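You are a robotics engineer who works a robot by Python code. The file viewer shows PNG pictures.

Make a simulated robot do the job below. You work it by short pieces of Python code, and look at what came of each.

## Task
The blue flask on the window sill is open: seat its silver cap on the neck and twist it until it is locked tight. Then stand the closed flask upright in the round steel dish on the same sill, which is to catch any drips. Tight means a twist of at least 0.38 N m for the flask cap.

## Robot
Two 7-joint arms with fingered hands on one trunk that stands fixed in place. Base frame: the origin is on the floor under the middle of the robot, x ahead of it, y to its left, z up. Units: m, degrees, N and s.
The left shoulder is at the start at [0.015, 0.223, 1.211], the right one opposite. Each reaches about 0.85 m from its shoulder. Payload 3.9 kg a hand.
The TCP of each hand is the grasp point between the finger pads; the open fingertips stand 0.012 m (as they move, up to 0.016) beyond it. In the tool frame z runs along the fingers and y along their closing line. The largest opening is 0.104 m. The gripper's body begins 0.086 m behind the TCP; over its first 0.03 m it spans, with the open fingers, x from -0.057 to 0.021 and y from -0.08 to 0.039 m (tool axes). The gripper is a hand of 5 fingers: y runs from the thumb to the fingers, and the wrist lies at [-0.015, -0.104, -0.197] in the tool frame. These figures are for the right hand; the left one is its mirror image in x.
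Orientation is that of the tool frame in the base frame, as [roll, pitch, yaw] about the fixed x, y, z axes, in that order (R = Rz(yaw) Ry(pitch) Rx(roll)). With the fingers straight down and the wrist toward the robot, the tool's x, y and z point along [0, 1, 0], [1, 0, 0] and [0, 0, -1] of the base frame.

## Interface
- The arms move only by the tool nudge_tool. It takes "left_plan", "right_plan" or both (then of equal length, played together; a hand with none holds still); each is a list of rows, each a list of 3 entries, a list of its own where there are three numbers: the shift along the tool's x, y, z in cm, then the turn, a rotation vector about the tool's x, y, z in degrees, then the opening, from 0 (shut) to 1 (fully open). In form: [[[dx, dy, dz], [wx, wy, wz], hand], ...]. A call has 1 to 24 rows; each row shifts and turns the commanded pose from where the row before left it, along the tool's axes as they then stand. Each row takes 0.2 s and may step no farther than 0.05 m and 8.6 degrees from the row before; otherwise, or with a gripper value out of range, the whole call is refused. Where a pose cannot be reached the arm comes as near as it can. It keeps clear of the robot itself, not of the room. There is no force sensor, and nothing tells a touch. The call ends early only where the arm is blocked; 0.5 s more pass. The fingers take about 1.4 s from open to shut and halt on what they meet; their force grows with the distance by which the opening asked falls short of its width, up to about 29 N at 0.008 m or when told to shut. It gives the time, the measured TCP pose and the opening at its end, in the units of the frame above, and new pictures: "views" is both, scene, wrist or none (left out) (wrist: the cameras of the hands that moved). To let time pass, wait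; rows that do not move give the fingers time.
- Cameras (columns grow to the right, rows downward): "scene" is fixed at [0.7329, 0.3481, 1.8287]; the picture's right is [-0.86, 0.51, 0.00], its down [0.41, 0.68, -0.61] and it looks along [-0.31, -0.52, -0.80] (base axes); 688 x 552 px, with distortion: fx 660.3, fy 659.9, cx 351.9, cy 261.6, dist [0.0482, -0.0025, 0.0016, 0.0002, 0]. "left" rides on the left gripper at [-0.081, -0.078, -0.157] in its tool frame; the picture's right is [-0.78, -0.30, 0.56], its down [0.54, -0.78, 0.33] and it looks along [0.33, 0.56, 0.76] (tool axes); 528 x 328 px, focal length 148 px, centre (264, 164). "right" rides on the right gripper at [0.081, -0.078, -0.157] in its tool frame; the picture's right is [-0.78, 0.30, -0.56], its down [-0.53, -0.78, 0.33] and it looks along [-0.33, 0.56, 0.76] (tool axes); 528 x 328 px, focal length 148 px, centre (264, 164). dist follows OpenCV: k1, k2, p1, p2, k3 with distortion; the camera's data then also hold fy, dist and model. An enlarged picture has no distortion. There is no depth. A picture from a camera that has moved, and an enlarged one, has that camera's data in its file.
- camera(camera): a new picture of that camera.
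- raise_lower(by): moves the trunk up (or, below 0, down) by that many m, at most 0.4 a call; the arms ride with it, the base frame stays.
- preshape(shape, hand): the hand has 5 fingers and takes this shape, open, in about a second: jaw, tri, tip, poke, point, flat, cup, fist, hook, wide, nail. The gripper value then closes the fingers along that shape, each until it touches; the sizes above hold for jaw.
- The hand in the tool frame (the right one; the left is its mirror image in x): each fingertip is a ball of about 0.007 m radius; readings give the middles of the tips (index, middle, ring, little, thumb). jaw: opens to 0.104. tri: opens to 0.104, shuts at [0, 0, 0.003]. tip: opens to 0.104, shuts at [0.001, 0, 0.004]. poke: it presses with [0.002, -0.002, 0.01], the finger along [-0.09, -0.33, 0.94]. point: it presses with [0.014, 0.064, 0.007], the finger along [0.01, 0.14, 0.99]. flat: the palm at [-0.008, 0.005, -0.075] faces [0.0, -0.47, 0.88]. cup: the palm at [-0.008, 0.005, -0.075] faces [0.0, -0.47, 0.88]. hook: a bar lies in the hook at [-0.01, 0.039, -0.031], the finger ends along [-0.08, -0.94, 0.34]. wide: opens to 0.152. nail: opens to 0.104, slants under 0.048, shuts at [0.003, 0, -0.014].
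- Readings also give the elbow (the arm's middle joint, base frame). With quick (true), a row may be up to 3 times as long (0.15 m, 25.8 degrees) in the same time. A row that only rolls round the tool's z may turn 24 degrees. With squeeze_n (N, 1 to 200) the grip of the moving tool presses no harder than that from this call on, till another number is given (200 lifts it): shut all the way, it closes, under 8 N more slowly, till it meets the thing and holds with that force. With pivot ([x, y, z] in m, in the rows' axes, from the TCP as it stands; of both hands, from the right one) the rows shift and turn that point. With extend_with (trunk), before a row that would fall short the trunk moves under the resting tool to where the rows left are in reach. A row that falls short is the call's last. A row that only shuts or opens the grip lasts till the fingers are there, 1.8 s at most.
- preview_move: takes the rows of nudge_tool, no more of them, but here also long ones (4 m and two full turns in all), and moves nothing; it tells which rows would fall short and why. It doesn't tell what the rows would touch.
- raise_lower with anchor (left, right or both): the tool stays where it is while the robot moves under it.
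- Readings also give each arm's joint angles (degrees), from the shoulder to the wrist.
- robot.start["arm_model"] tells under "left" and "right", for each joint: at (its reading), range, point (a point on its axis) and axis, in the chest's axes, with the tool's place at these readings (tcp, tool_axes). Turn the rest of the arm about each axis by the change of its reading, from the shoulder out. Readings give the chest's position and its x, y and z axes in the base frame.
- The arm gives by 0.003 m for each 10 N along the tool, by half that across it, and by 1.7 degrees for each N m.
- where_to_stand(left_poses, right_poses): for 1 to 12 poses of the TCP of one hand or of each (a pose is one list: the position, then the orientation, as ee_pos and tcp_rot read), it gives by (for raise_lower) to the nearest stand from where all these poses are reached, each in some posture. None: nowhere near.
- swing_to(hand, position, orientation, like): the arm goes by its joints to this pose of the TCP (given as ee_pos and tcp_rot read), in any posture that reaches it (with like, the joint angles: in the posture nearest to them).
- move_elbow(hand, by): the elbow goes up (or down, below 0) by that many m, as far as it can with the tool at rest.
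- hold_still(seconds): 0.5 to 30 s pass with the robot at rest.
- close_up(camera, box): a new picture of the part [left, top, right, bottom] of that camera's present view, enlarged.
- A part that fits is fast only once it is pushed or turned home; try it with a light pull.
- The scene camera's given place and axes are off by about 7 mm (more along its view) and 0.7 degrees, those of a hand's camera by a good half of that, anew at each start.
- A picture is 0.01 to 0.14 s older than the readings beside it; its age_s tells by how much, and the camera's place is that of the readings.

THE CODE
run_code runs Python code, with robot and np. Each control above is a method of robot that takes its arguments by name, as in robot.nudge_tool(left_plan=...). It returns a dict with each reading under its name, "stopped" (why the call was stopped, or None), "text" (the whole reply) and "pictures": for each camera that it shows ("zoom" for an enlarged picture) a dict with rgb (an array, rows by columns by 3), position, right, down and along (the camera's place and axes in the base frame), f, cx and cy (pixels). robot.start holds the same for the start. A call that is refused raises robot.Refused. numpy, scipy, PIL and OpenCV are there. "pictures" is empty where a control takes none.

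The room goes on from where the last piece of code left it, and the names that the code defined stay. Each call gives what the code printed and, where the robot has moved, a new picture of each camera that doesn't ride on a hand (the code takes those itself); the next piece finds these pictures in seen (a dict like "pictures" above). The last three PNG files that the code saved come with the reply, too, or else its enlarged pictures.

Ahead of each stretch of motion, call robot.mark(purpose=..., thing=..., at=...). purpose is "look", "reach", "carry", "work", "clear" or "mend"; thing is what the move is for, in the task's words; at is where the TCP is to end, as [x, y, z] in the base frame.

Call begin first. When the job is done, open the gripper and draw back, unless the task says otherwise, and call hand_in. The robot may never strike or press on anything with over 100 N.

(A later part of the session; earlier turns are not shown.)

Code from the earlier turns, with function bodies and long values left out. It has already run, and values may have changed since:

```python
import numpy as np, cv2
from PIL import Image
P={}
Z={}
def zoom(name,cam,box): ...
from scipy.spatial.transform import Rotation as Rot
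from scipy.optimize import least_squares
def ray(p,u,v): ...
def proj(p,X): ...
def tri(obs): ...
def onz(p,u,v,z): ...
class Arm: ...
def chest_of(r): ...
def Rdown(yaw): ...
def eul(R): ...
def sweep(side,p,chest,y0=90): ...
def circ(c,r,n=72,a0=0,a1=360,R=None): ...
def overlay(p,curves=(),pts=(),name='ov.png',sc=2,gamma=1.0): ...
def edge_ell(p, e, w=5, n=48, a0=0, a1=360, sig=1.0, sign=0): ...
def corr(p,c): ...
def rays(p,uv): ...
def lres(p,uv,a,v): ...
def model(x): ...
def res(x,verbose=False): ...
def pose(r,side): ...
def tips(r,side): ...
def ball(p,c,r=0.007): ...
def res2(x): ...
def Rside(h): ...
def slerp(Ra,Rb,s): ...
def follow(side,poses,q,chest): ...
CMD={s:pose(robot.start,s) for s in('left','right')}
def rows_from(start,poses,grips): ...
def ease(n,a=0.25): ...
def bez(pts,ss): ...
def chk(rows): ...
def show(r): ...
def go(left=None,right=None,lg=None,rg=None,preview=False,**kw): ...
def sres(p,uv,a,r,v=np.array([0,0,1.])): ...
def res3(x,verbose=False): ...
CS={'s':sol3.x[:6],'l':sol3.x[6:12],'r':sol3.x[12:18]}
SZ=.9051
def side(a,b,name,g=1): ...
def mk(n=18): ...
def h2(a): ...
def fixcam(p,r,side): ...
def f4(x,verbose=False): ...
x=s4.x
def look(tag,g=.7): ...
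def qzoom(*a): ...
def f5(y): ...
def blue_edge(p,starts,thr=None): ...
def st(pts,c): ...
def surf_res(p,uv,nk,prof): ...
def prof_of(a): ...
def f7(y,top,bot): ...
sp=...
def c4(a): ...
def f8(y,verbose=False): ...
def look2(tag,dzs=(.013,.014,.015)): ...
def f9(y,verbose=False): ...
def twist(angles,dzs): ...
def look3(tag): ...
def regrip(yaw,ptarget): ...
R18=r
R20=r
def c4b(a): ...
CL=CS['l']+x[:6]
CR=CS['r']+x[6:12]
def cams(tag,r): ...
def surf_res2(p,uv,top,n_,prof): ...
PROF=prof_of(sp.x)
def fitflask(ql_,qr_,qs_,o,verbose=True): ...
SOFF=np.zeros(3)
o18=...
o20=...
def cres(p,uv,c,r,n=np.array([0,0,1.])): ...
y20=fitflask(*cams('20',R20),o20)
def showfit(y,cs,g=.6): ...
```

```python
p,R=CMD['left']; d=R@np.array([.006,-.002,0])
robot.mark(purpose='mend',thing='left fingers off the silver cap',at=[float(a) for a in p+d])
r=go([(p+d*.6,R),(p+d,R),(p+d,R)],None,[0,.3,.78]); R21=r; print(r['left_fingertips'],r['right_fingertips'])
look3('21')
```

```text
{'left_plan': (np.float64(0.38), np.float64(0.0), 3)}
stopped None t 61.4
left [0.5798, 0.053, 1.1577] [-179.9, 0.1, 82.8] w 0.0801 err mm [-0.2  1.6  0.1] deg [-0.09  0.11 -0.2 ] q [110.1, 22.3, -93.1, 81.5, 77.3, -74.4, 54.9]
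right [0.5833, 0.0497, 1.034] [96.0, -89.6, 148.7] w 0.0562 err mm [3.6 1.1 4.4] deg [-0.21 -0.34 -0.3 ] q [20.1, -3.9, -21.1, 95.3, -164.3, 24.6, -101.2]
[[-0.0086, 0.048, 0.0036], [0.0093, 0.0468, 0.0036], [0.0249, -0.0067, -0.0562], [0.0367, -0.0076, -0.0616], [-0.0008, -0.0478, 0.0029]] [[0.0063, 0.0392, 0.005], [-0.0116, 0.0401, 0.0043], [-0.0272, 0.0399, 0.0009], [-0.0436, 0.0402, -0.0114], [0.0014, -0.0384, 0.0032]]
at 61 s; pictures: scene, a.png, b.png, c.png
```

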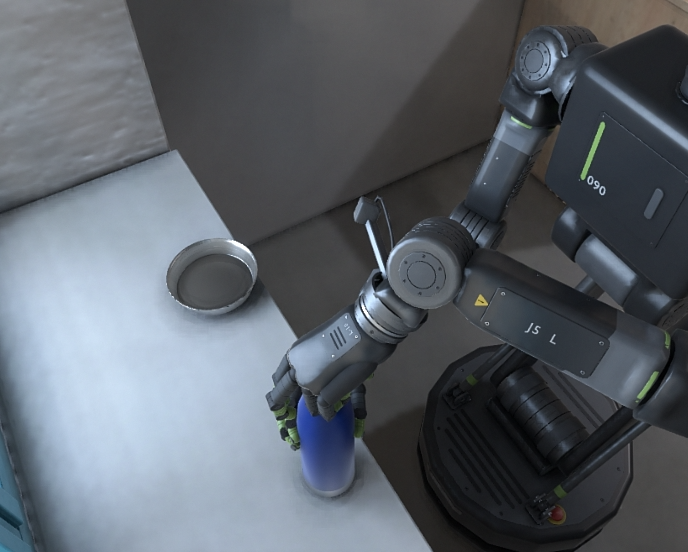

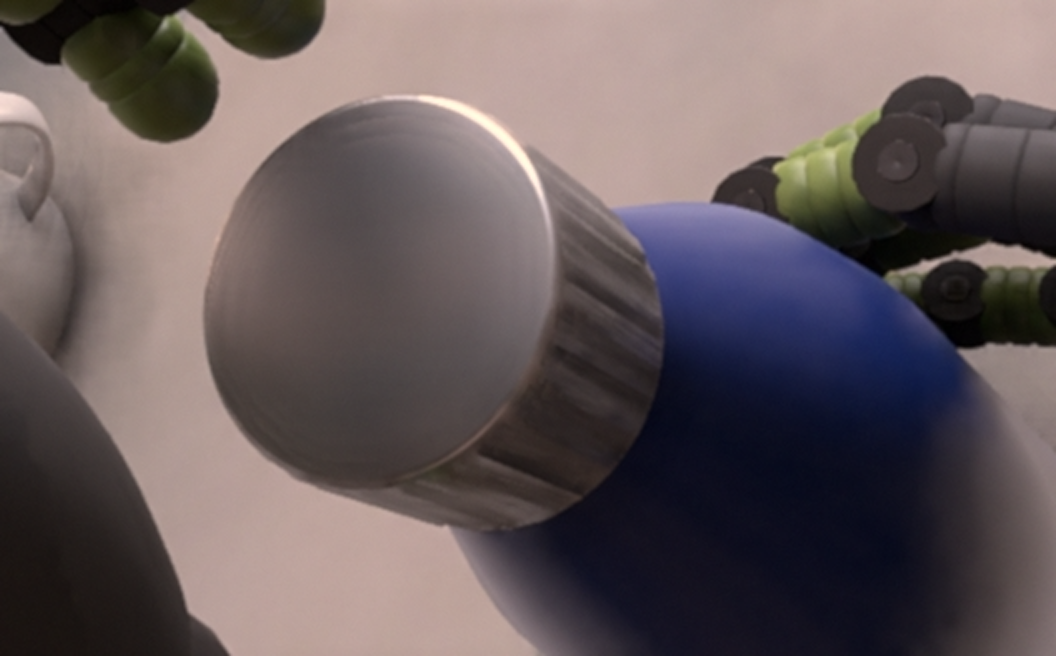

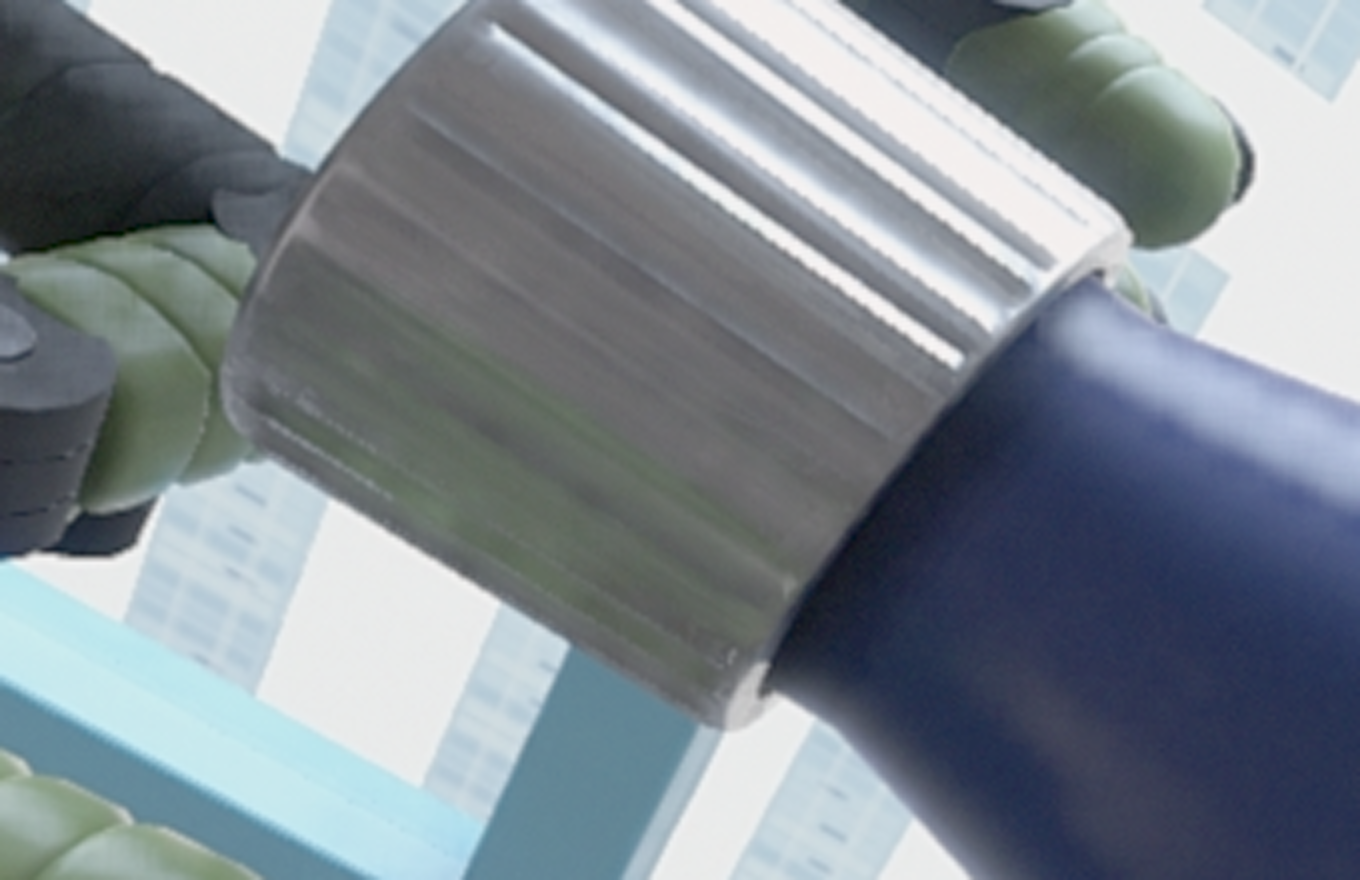

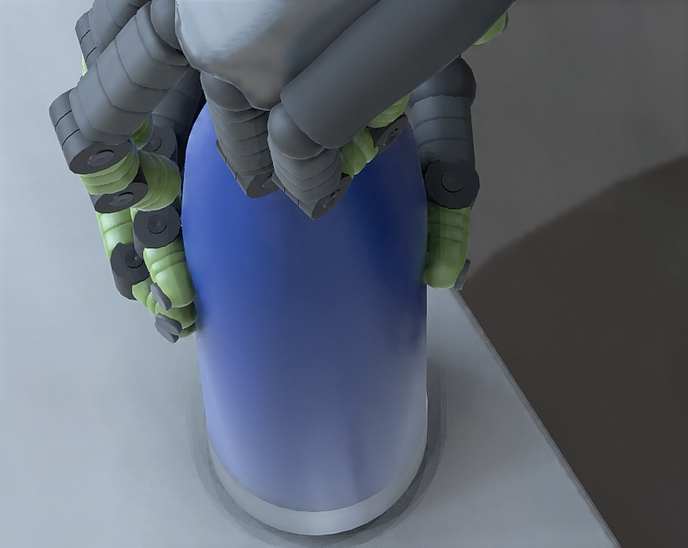

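```python
o21=dict(lt=h2([(204,310),(235,200),(310,122),(410,95),(500,130),(555,240),(540,360),(465,450),(370,489),(280,467)]),lb=h2([(625,225),(655,280),(663,345),(635,445),(580,502),(505,530)]),
  lf=h2([(640,206),(700,203),(770,218),(840,252),(900,295),(480,580),(520,635)]),
  rt=c4b([(460,10),(400,70),(318,175),(255,280),(222,380),(235,425)]),rb=c4b([(718,728),(745,725),(1131,235),(1122,262),(768,665),(850,535),(955,400),(1050,290)]),
  rs=c4b([(330,505),(560,638),(700,720),(900,48),(1090,195)]),rf=c4b([(1180,328),(1270,363),(1350,396),(810,712),(880,775),(955,860),(1130,296)]),
  sb=[(210,460),(238,506),(278,529),(322,535),(367,525),(404,498),(426,448)],sf=[(197,340),(202,400),(427,310),(427,380)])
y21=fitflask(*cams('21',R21),o21)
showfit(y21,cams('21',R21))
# far background features -> rotation of the right hand
def bgrot(tag,ref='13',boxes=((425,45,520,125),(405,140,445,195),(475,195,520,225),(130,0,170,40))):
    A=cv2.cvtColor(Z['r'+ref]['rgb'],cv2.COLOR_RGB2GRAY).astype(np.float32);B=cv2.cvtColor(Z['r'+tag]['rgb'],cv2.COLOR_RGB2GRAY).astype(np.float32); out=[]
    for x0_,y0_,x1,y1 in boxes:
        W=np.array([[1,0,x0_],[0,1,y0_]],np.float32)
        m=cv2.matchTemplate(B[max(0,y0_-12):y1+12,max(0,x0_-12):x1+12],A[y0_:y1,x0_:x1],cv2.TM_CCOEFF_NORMED); j,i=np.unravel_index(m.argmax(),m.shape)
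        W[0,2]=max(0,x0_-12)+i;W[1,2]=max(0,y0_-12)+j
        try: cc,W=cv2.findTransformECC(A[y0_:y1,x0_:x1],B,W,cv2.MOTION_TRANSLATION,(3,50,1e-5),None,3)
        except Exception: cc=0
        out.append((round(float(W[0,2]-x0_),2),round(float(W[1,2]-y0_),2),round(cc,2)))
    return out
for t in('4','7','9','11','12','14','15','16','17','18','19','20','21'): print(t,bgrot(t))
```

```text
lt -0.0 0.4 | lb 0.3 0.3 | lf -0.2 0.4 | rt -0.1 0.4 | rb -0.9 1.2 | rs 0.1 1.0 | rf 1.2 1.2 | sb 0.3 0.9 | sf 0.2 0.6 | ground 0.0 0.0 | 
top [0.5746 0.0369 1.1574] tilt [-2.2801 -4.0249] depth 0.012757047739608122 base [0.5845 0.0544 0.9079] cap mid [0.5745 0.0368 1.1582] cam [ 0.0003 -0.0008  0.001  -0.001   0.0007 -0.0011]
4 [(1.42, 0.2, 1.0), (2.33, -2.01, 0.95), (1.78, -2.03, 0.98), (-12.0, 12.0, 0)]
7 [(0.11, -0.1, 1.0), (0.35, -0.8, 0.99), (0.13, -0.67, 1.0), (-12.7, 47.4, 0.91)]
9 [(-0.37, -0.9, 1.0), (-1.24, 0.24, 0.98), (-1.11, 0.73, 0.98), (-11.64, 41.73, 0.96)]
11 [(-0.24, -0.57, 1.0), (-1.01, 0.37, 0.98), (-0.86, 0.78, 0.99), (-7.25, 23.38, 0.98)]
12 [(-1.4, -0.16, 1.0), (-1.39, -0.48, 1.0), (-1.38, -0.31, 1.0), (-40.21, -13.16, 0)]
14 [(0.56, 0.79, 1.0), (6.13, -1.13, 0.83), (1.86, -2.85, 0.96), (12.0, 0.0, 0)]
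15 [(0.04, 1.74, 0.99), (4.95, 1.46, 0.84), (0.53, -0.88, 0.97), (-20.14, -10.74, 0.25)]
16 [(-0.32, -0.09, 1.0), (0.23, -0.75, 0.99), (0.14, -0.82, 1.0), (-3.27, 10.58, 0.96)]
17 [(-0.15, 0.91, 1.0), (11.29, 6.26, 0.77), (-0.02, -0.04, 0.99), (-0.17, 46.69, 0.61)]
18 [(0.98, 1.77, 1.0), (6.56, 7.35, 0.76), (0.05, 2.72, 0.98), (-12.66, 3.2, 0.3)]
19 [(0.84, 0.04, 1.0), (1.49, 0.07, 0.97), (0.79, -0.08, 1.0), (-0.41, 8.14, 0.96)]
20 [(-0.87, 12.05, 0.92), (12.97, -11.34, 0.71), (11.05, -8.36, 0.87), (-5.01, -8.72, 0.25)]
21 [(4.38, 0.66, 0.95), (-21.24, 10.1, 0.56), (-3.98, -14.94, 0.89), (-6.55, -6.67, 0.2)]
at 61 s; pictures: a.png, b.png, c.png
```

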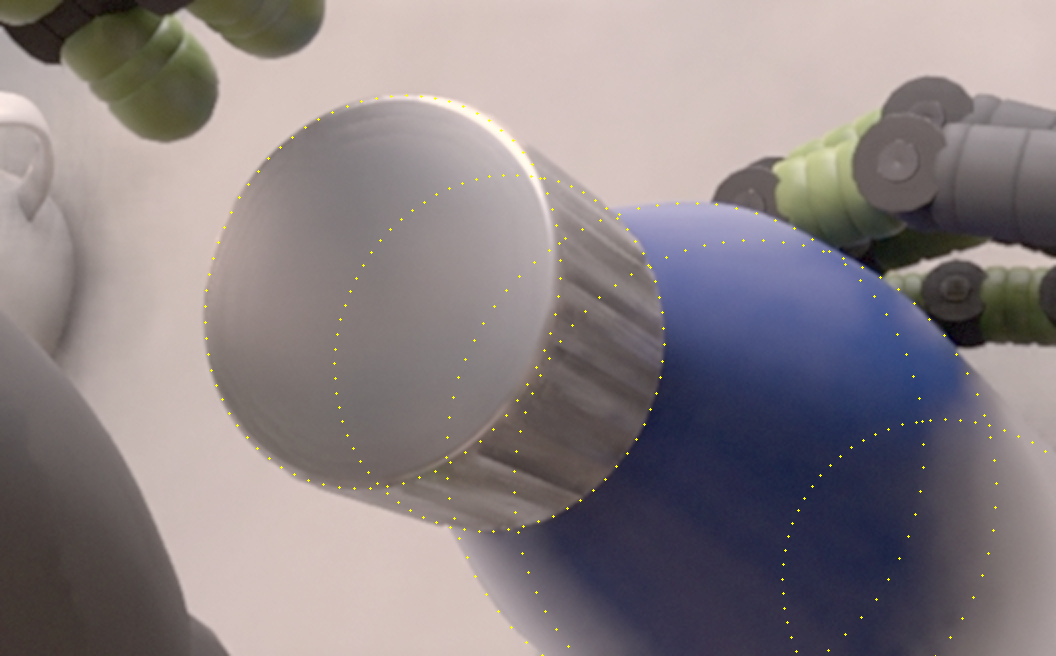

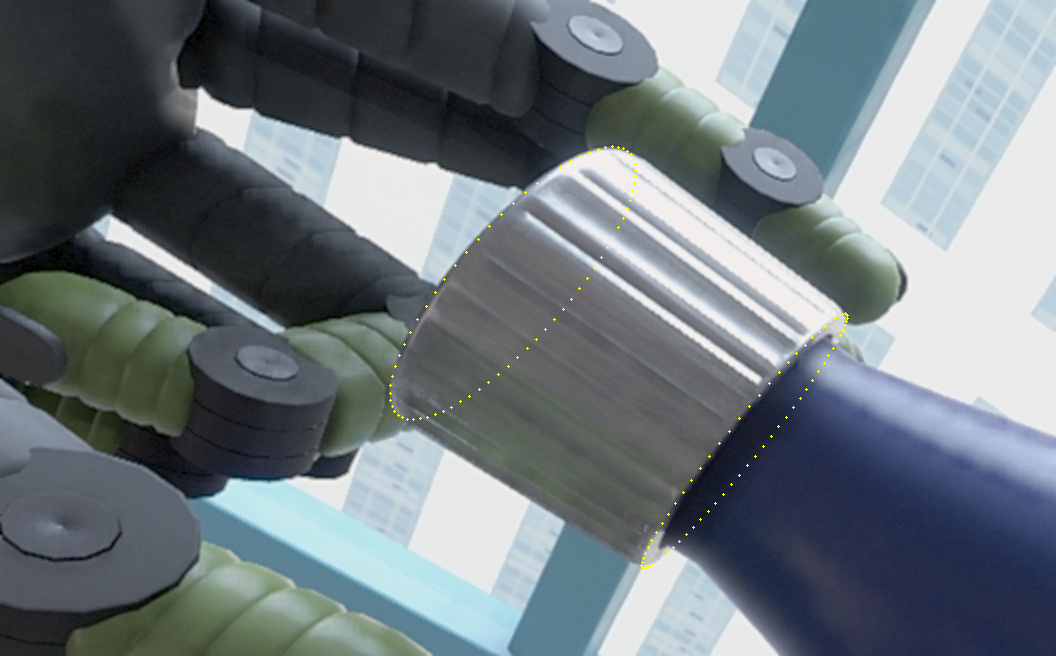

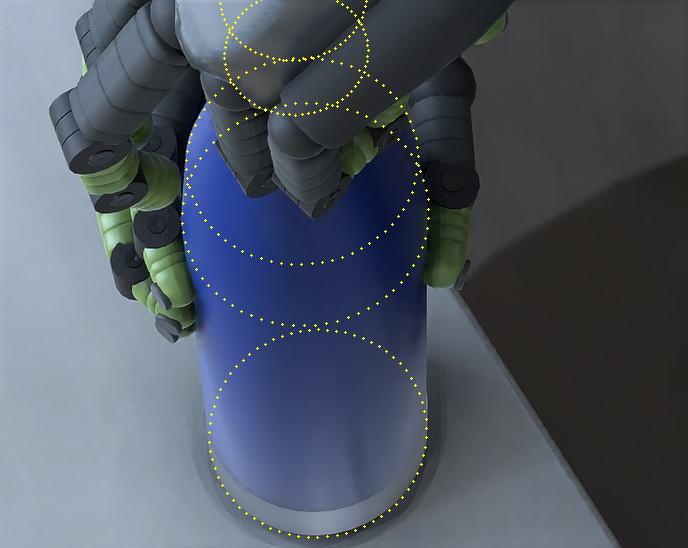

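```python
n_=np.array([y21[3],y21[4],1.]);n_/=np.linalg.norm(n_); base=y21[:3]-.2503*n_
u=np.r_[n_[:2]/np.linalg.norm(n_[:2]),0]; Epv=base+.035*u; Epv[2]=SZ
rv=Rot.align_vectors([[0,0,1.]],[n_])[0].as_rotvec()
n=11; sr=np.r_[ease(6,.3),np.ones(n-6)]; p,R=CMD['right']
rp=[]
for s in sr:
    Q=Rot.from_rotvec(rv*s).as_matrix(); rp.append((Epv+Q@(p-Epv)+[0,0,.001*s],Q@R))
capnew=Epv+Q@(y21[:3]-Epv); print(capnew,rp[-1][0],np.degrees(rv))
sl=ease(n,.15); p,R=CMD['left']; pe=np.array([capnew[0]+.001,capnew[1]+.002,1.1585])
lp=[(p+(pe-p)*s,Rdown(83+(162-83)*s)) for s in sl]
r=go(lp,rp,np.linspace(.78,.6,n),0,preview=True)
```

```text
[0.5846 0.0545 1.1554] [0.5846 0.0573 1.028 ] [-4.0161  2.2752  0.    ]
{'left_plan': (np.float64(0.08), np.float64(8.18), 11), 'right_plan': (np.float64(0.22), np.float64(1.03), 11)}
every row is in reach
left fingertips at the last pose, as now bent (base frame): [[0.608, 0.099, 1.154], [0.591, 0.104, 1.154], [0.559, 0.057, 1.214], [0.547, 0.06, 1.22], [0.571, 0.01, 1.155]]
right fingertips at the last pose, as now bent (base frame): [[0.622, 0.044, 1.034], [0.622, 0.042, 1.017], [0.62, 0.038, 1.001], [0.614, 0.026, 0.986], [0.551, 0.076, 1.03]]
at 61 s; pictures: scene
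```

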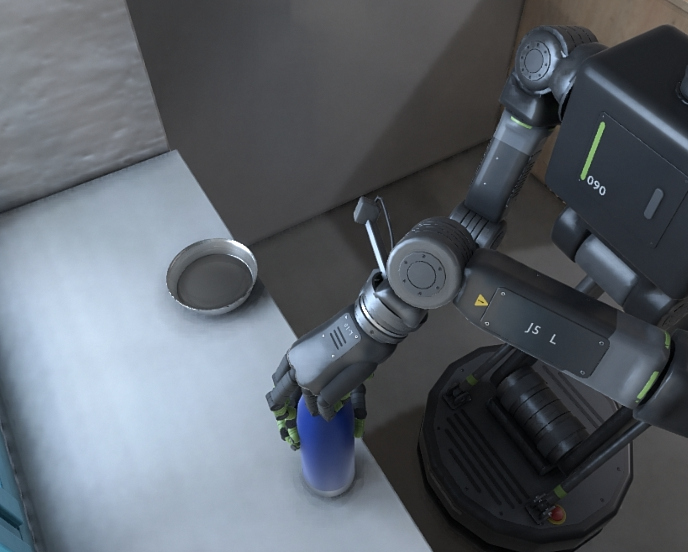

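```python
robot.mark(purpose='mend',thing='blue flask, stood flat again; left hand back to the silver cap',at=[float(a) for a in rp[-1][0]])
r=go(lp,rp,np.linspace(.78,.6,n),0); R22=r; print(r['left_fingertips'],r['right_fingertips'])
look3('22')
```

```text
{'left_plan': (np.float64(0.08), np.float64(8.18), 11), 'right_plan': (np.float64(0.22), np.float64(1.03), 11)}
stopped None t 64.2
left [0.5842, 0.0567, 1.1576] [179.8, -0.3, 162.0] w 0.0632 err mm [-1.4  0.2 -0.9] deg [ 0.28  0.22 -0.  ] q [110.7, -5.7, -101.1, 42.9, 78.4, -112.4, 111.1]
right [0.5841, 0.0577, 1.0307] [-179.6, -85.9, 64.6] w 0.0559 err mm [-0.5  0.4  2.7] deg [ 0.31 -0.52  0.01] q [20.3, -8.5, -17.8, 95.5, -163.8, 31.0, -108.7]
[[-0.0091, 0.0395, 0.0038], [0.0088, 0.0385, 0.0034], [0.0249, -0.0067, -0.0562], [0.0356, -0.0085, -0.0626], [0.0, -0.0391, 0.0029]] [[0.0063, 0.0392, 0.005], [-0.0116, 0.0401, 0.0043], [-0.0272, 0.0399, 0.0009], [-0.0429, 0.0392, -0.0116], [0.0001, -0.039, 0.0025]]
at 64 s; pictures: scene, a.png, b.png, c.png
```

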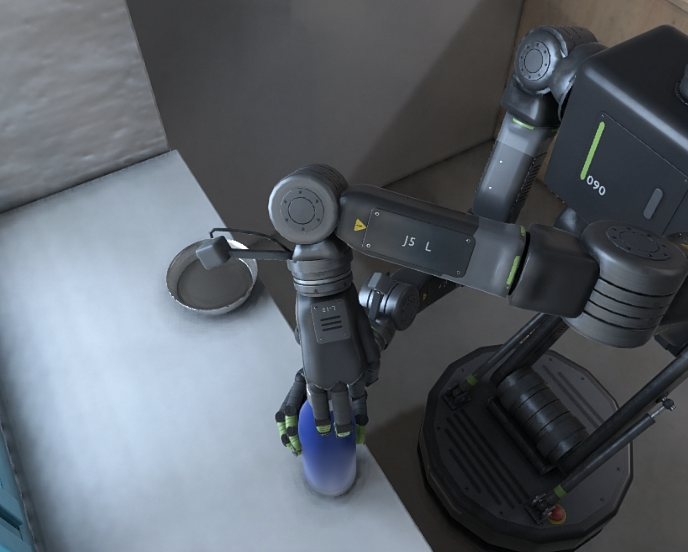

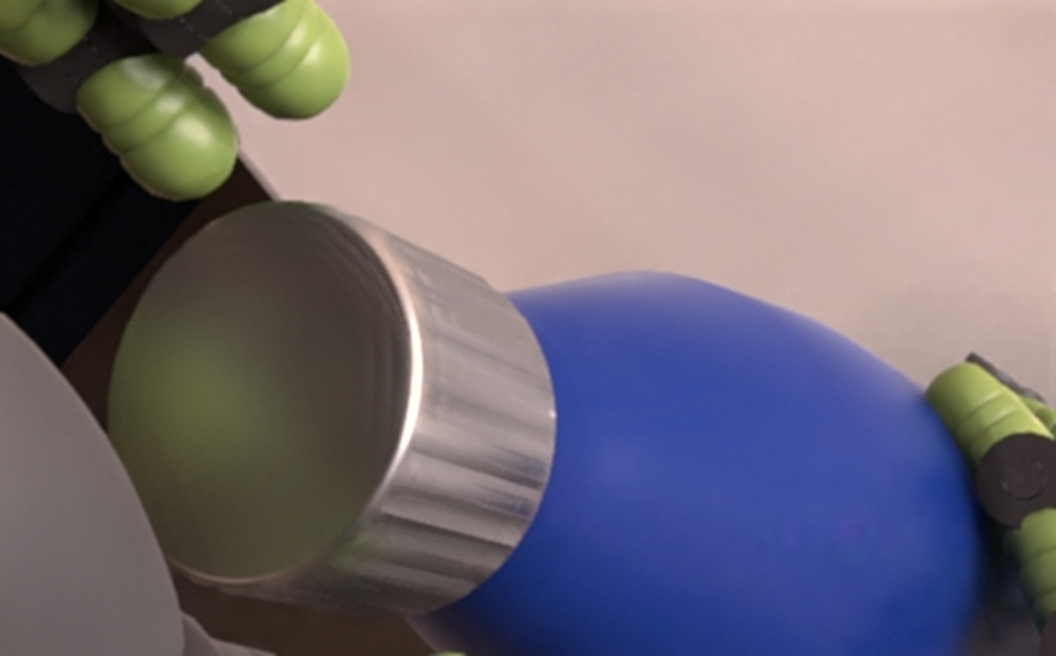

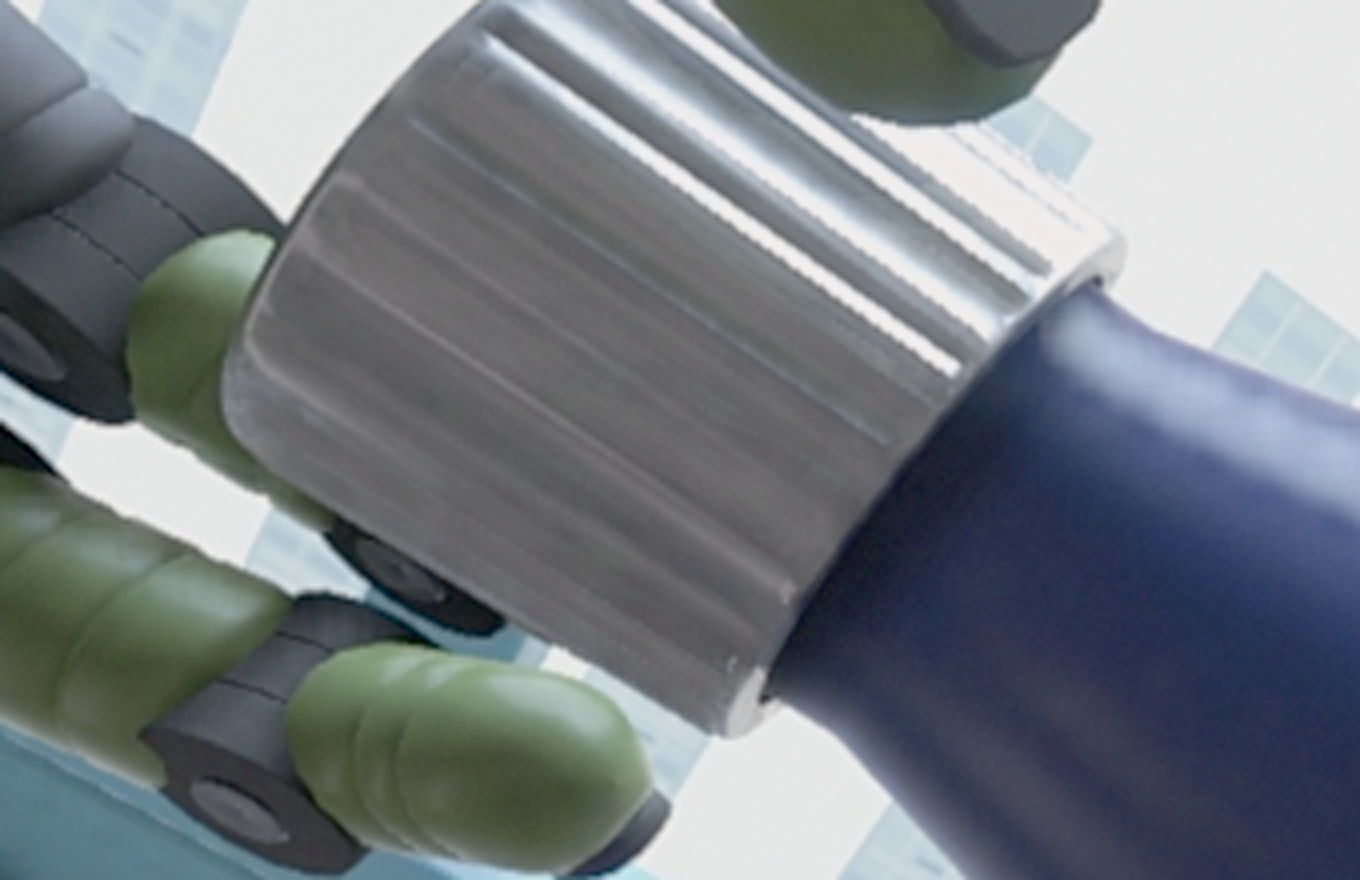

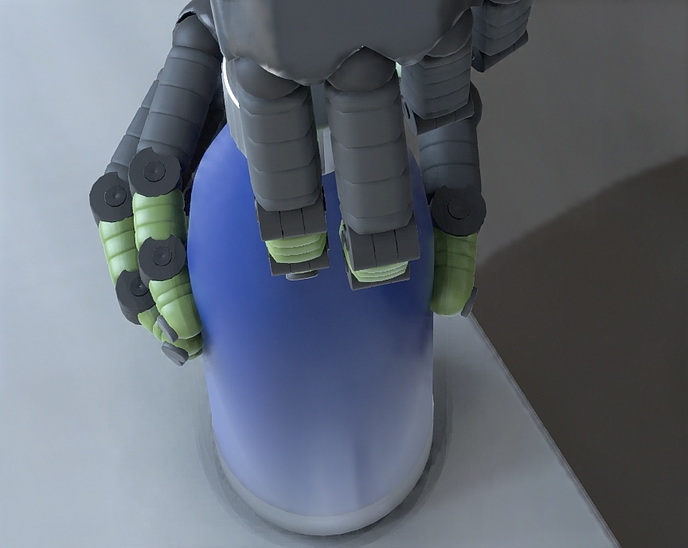

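```python
o22=dict(lt=h2([(108,410),(135,300),(200,228),(290,201),(375,240),(418,345),(398,465),(335,548),(240,579)]),lb=h2([(495,290),(535,335),(555,420),(542,500),(490,578),(430,612)]),
  lf=h2([(560,282),(640,270),(710,281),(790,313),(860,352),(910,382)]),
  rt=c4b([(465,12),(400,75),(315,185),(255,285),(222,385),(232,430)]),rb=c4b([(716,735),(745,733),(1127,243),(1118,268),(766,672),(850,540),(955,402),(1050,295)]),
  rs=c4b([(350,525),(560,646),(700,727),(1010,140),(1090,200)]),rf=c4b([(1180,335),(1270,372),(1350,405),(810,717),(880,780),(955,865),(1130,304)]),
  sb=[(218,460),(246,506),(286,529),(329,535),(373,525),(408,499),(431,450)],sf=[(204,370),(209,420),(433,330),(433,390)])
y22=fitflask(*cams('22',R22),o22)
ql_=cams('22',R22)[0]; pL,RL=pose(R22,'left')
def capintool(o,q,r):
    pL,RL=pose(r,'left')
    f=lambda c:np.r_[cres(q,o['lt'],c+[0,0,.01345],.0191)/.0004,cres(q,o['lb'],c-[0,0,.01345],.0193)/.0003,(c[2]-1.1558)/.0005]
    c=least_squares(f,pL,x_scale=.001).x; return RL.T@(c-pL)
print('cap in tool: now',capintool(o22,ql_,R22),'when gripped before',capintool(o18,cams('18',R18)[0],R18))
qzoom('rb22','right',[170,10,300,95]); overlay(Z['rb22'],name='a.png')
r=robot.camera(camera='right'); overlay(r['pictures']['right'],name='b.png')
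r=robot.camera(camera='left'); overlay(r['pictures']['left'],name='c.png')
```

```text
lt 0.2 1.0 | lb 0.5 0.2 | lf -1.1 0.8 | rt 0.2 0.4 | rb -1.4 1.5 | rs 0.7 1.0 | rf -1.7 1.5 | sb 0.4 0.8 | sf 0.5 0.9 | ground 2.6 0.0 | 
top [0.5835 0.0535 1.157 ] tilt [ 0.4163 -0.0936] depth 0.017797352700471995 base [0.5817 0.0539 0.9067] cap mid [0.5835 0.0535 1.1527] cam [ 0.0011 -0.0013  0.0029  0.0012  0.0008  0.0024]
cap in tool: now [-0.0002 -0.0058  0.0015] when gripped before [-0.0007 -0.0023  0.0012]
at 64 s; pictures: a.png, b.png, c.png
```

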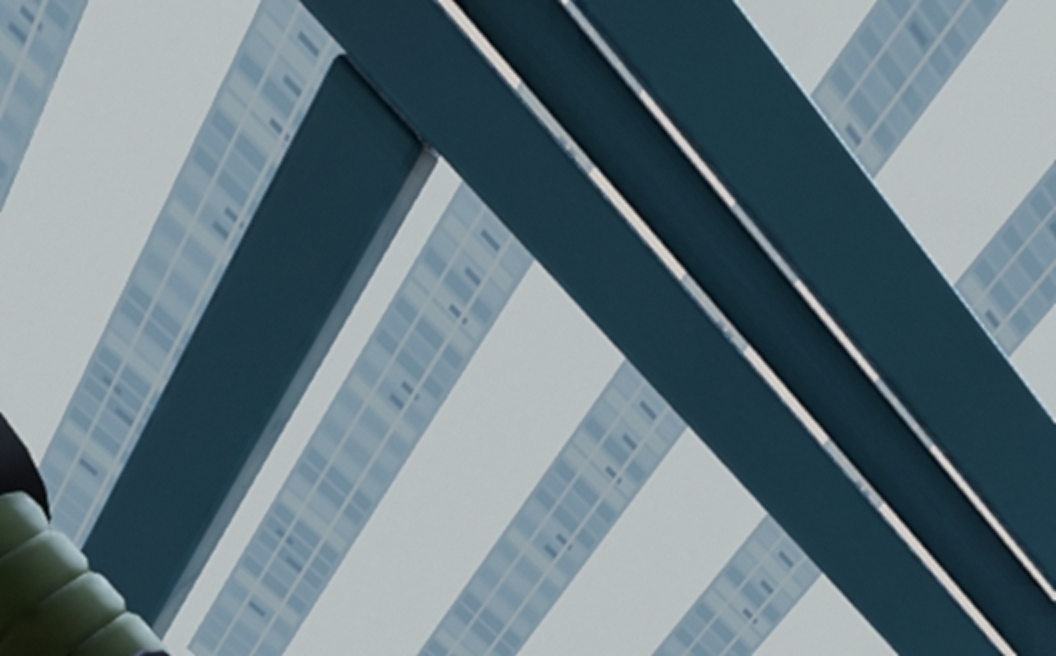

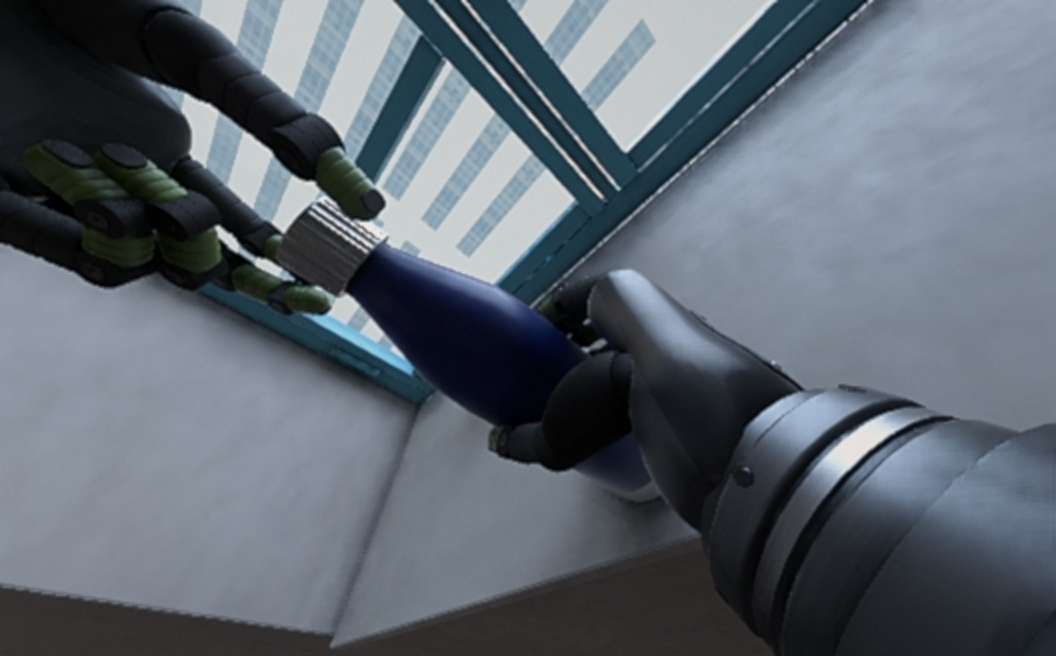

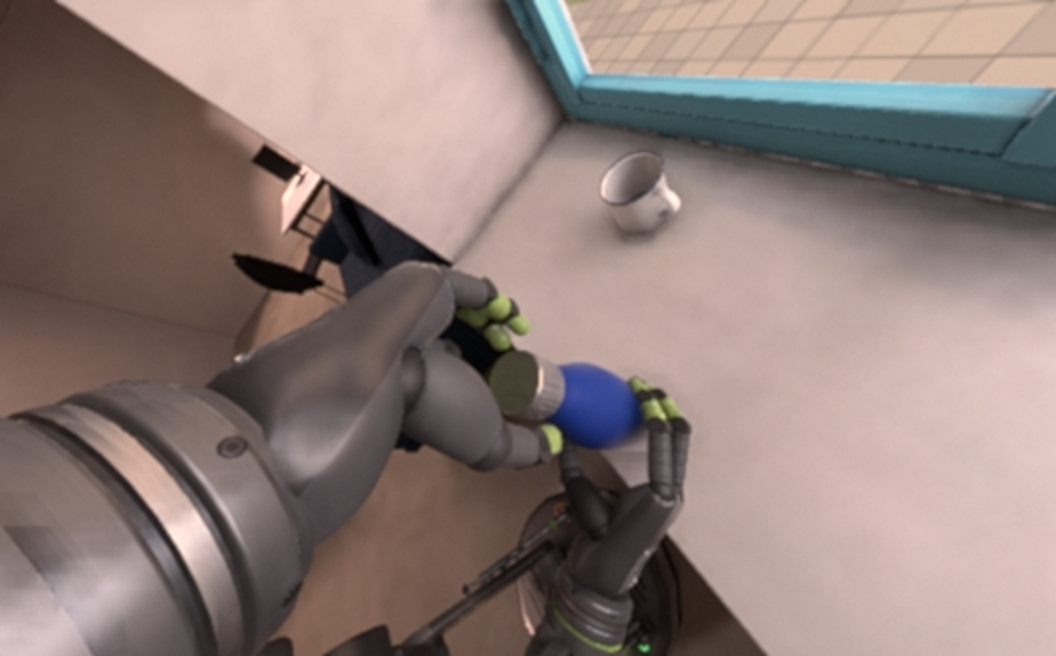

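```python
PATCH=[(125,12,150,45),(205,130,245,175),(150,215,190,255),(290,205,325,245),(245,265,280,305),(435,10,475,50),(355,285,385,318),(497,125,520,160),(80,105,105,140)]
def rrot(tag,ref):
    A=cv2.cvtColor(Z['rb'+ref]['rgb'],cv2.COLOR_RGB2GRAY).astype(np.float32);B=cv2.cvtColor(Z['rb'+tag]['rgb'],cv2.COLOR_RGB2GRAY).astype(np.float32); a=[];b=[]
    for x0_,y0_,x1,y1 in PATCH:
        xs,ys=max(0,x0_-16),max(0,y0_-16)
        m=cv2.matchTemplate(B[ys:y1+16,xs:x1+16],A[y0_:y1,x0_:x1],cv2.TM_CCOEFF_NORMED); j,i=np.unravel_index(m.argmax(),m.shape)
        W=np.array([[1,0,xs+i],[0,1,ys+j]],np.float32)
        try: cc,W=cv2.findTransformECC(A[y0_:y1,x0_:x1],B,W,cv2.MOTION_TRANSLATION,(3,50,1e-5),None,3)
        except Exception: cc=0
        if cc>.93:
            c=np.array([(x0_+x1)/2,(y0_+y1)/2]); a.append(c); b.append(c+[W[0,2]-x0_,W[1,2]-y0_])
    da=rays(Z['rb'+ref],a)[1]; db=rays(Z['rb'+ref],b)[1]
    s=least_squares(lambda w:(Rot.from_rotvec(w).apply(db)-da).ravel()*600,np.zeros(3),loss='soft_l1',f_scale=.3)
    return np.degrees(s.x),len(a),round(float(np.abs(s.fun).max()),2)
def look4(tag,ref):
    qzoom('rb'+tag,'right',[170,10,300,95]); look3(tag); print('right wrist turn',rrot(tag,ref))
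p,R=CMD['left']; p2=p+R@np.array([0,-.0035,0])
robot.mark(purpose='reach',thing='silver cap, grip for the last twist',at=[float(a) for a in p2])
r=go([(p2,R),(p2,R)],None,[.55,0]); R23=r; print(r['left_fingertips'])
look4('23','22')
lp=twist([3,6],[-.0005,-.001])
robot.mark(purpose='work',thing='silver cap, twisted tight',at=[float(a) for a in lp[-1][0]])
r=go(lp,None,0); R24=r; print(r['left_fingertips'])
look4('24','23')
def pair(a,b):
    Image.fromarray(cv2.resize(side('l'+a,'l'+b,0,.8),None,fx=1.5,fy=1.5,interpolation=cv2.INTER_CUBIC)).save('a.png')
    im=np.hstack([Z['r'+t]['rgb'][70:310,150:450] for t in(a,b)]); Image.fromarray(cv2.resize((255*(im/255.)**.7).astype(np.uint8),None,fx=2.6,fy=2.6,interpolation=cv2.INTER_CUBIC)).save('b.png')
    Image.fromarray(side('s'+a,'s'+b,0,.8)).save('c.png')
pair('23','24')
```

```text
{'left_plan': (np.float64(0.35), np.float64(0.0), 2)}
stopped None t 66.2
left [0.5845, 0.0526, 1.158] [179.8, -0.3, 161.9] w 0.0291 err mm [ 0.  -0.6 -0.5] deg [ 0.28  0.22 -0.1 ] q [110.5, -6.5, -101.1, 41.8, 78.2, -112.3, 110.7]
right [0.584, 0.0577, 1.0307] [-179.6, -85.9, 64.6] w 0.0559 err mm [-0.6  0.4  2.7] deg [ 0.31 -0.52  0.01] q [20.3, -8.5, -17.8, 95.5, -163.9, 31.0, -108.7]
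[[-0.0091, 0.0199, 0.0039], [0.0096, 0.0221, 0.0038], [0.0247, -0.0071, -0.0608], [0.0359, -0.0067, -0.0668], [0.0001, -0.0239, 0.0028]]
right wrist turn (array([-0.0476, -0.0094, -0.0033]), 9, 0.07)
{'left_plan': (np.float64(0.05), np.float64(3.0), 2)}
stopped None t 67.0
left [0.5831, 0.0525, 1.1583] [179.7, -0.3, 156.4] w 0.0282 err mm [-1.5 -0.6  0.8] deg [0.4  0.15 0.4 ] q [111.0, -3.8, -100.5, 47.6, 77.5, -110.3, 108.8]
right [0.5839, 0.0577, 1.0307] [-179.6, -85.9, 64.6] w 0.0559 err mm [-0.7  0.4  2.7] deg [ 0.31 -0.52  0.01] q [20.3, -8.6, -17.8, 95.5, -164.0, 31.0, -108.7]
[[-0.0098, 0.0213, 0.0036], [0.0099, 0.0213, 0.0027], [0.0249, -0.0047, -0.0643], [0.0363, -0.0042, -0.0698], [-0.0028, -0.0237, 0.0027]]
right wrist turn (array([-0.0428, -0.0096, -0.0457]), 9, 0.06)
at 67 s; pictures: scene, a.png, b.png, c.png
```

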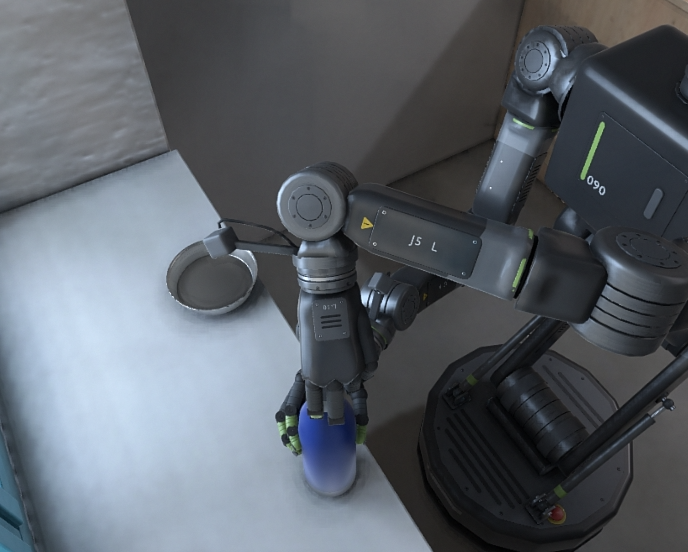

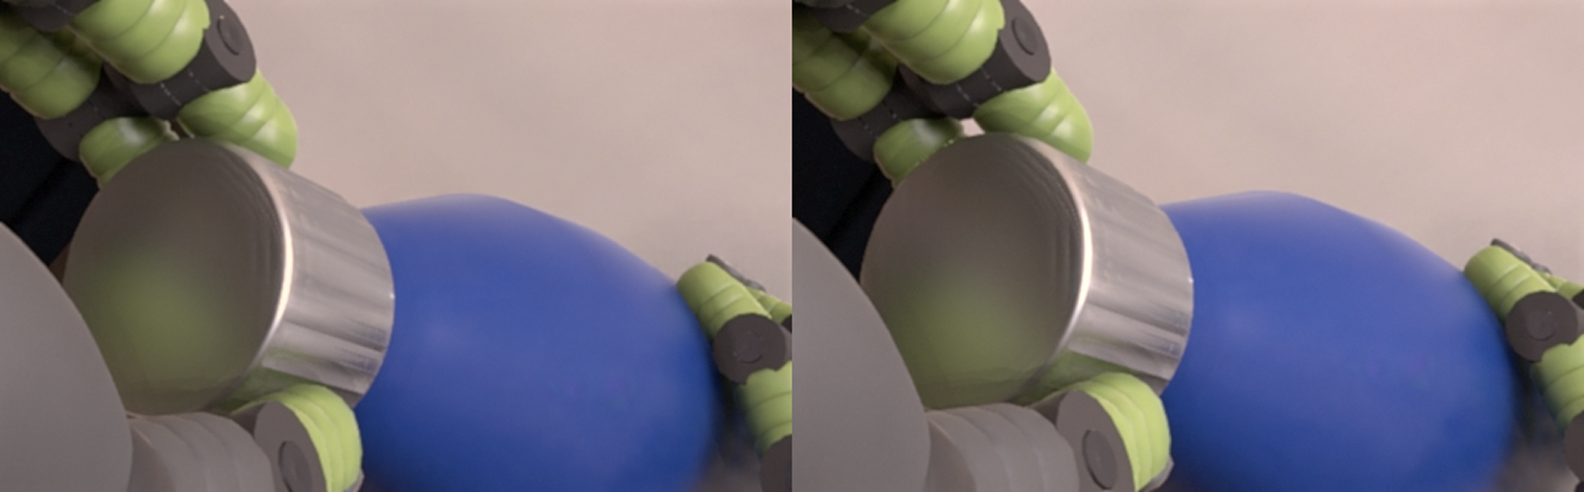

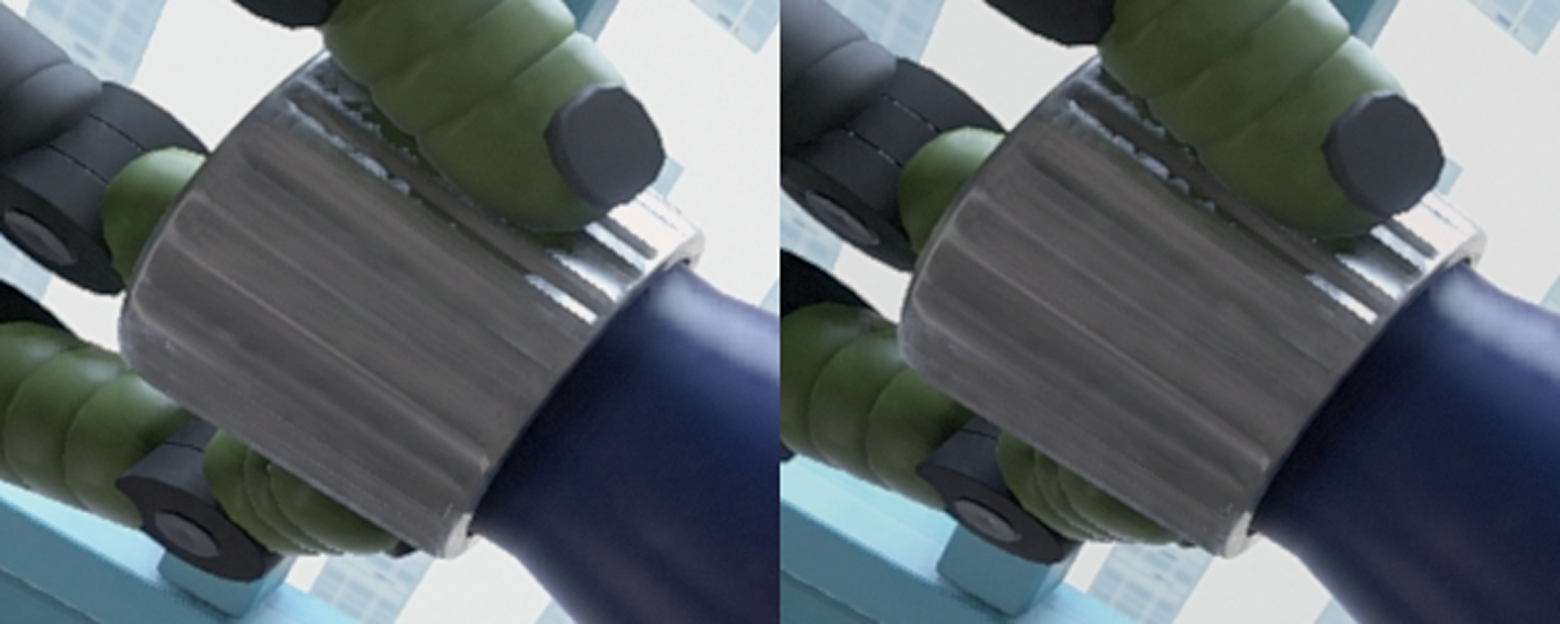

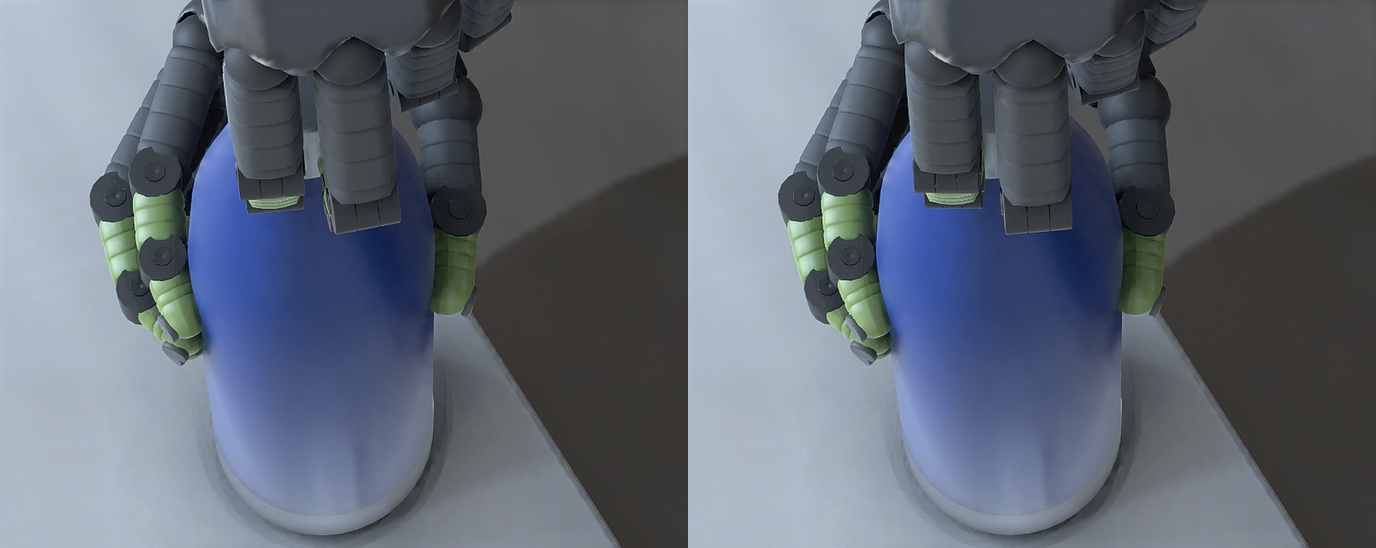

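```python
lp=twist([3,6],[0,0])
robot.mark(purpose='work',thing='silver cap, twisted tight',at=[float(a) for a in lp[-1][0]])
r=go(lp,None,0); R25=r; print(r['left_fingertips'],r['right_fingertips'])
look4('25','23'); pair('23','25')
for t in('22','23','24','25'):
    z=Z['l'+t]; print(t,np.degrees(np.arctan2(z['along'][1],z['along'][0])),np.degrees(np.arctan2(z['down'][1],z['down'][0])))
```

```text
{'left_plan': (np.float64(0.01), np.float64(3.0), 2)}
stopped None t 67.9
left [0.5828, 0.0527, 1.1581] [179.7, -0.2, 150.4] w 0.0272 err mm [-2.  -0.3  0.6] deg [0.36 0.02 0.4 ] q [113.1, -1.2, -102.3, 53.0, 79.5, -106.7, 106.5]
right [0.584, 0.0576, 1.0307] [-178.0, -85.8, 62.7] w 0.0551 err mm [-0.6  0.3  2.7] deg [ 0.27 -0.37 -0.29] q [20.4, -9.1, -17.5, 96.0, -164.7, 31.7, -108.5]
[[-0.0092, 0.0199, 0.0037], [0.0099, 0.0213, 0.0027], [0.0254, -0.0053, -0.066], [0.0363, -0.0042, -0.0698], [-0.0056, -0.0242, 0.0029]] [[0.0063, 0.0392, 0.005], [-0.0116, 0.0401, 0.0043], [-0.0278, 0.0405, 0.0006], [-0.0421, 0.0394, -0.0119], [-0.0003, -0.0408, 0.0033]]
right wrist turn (array([-0.074 ,  0.012 , -0.2908]), 9, 0.08)
22 103.14998944003126 -142.63183790598228
23 103.22895405177871 -142.66361181755255
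24 97.42159032570432 -148.3490816089045
25 91.43603488060074 -154.2238721829526
at 68 s; pictures: scene, a.png, b.png, c.png
```

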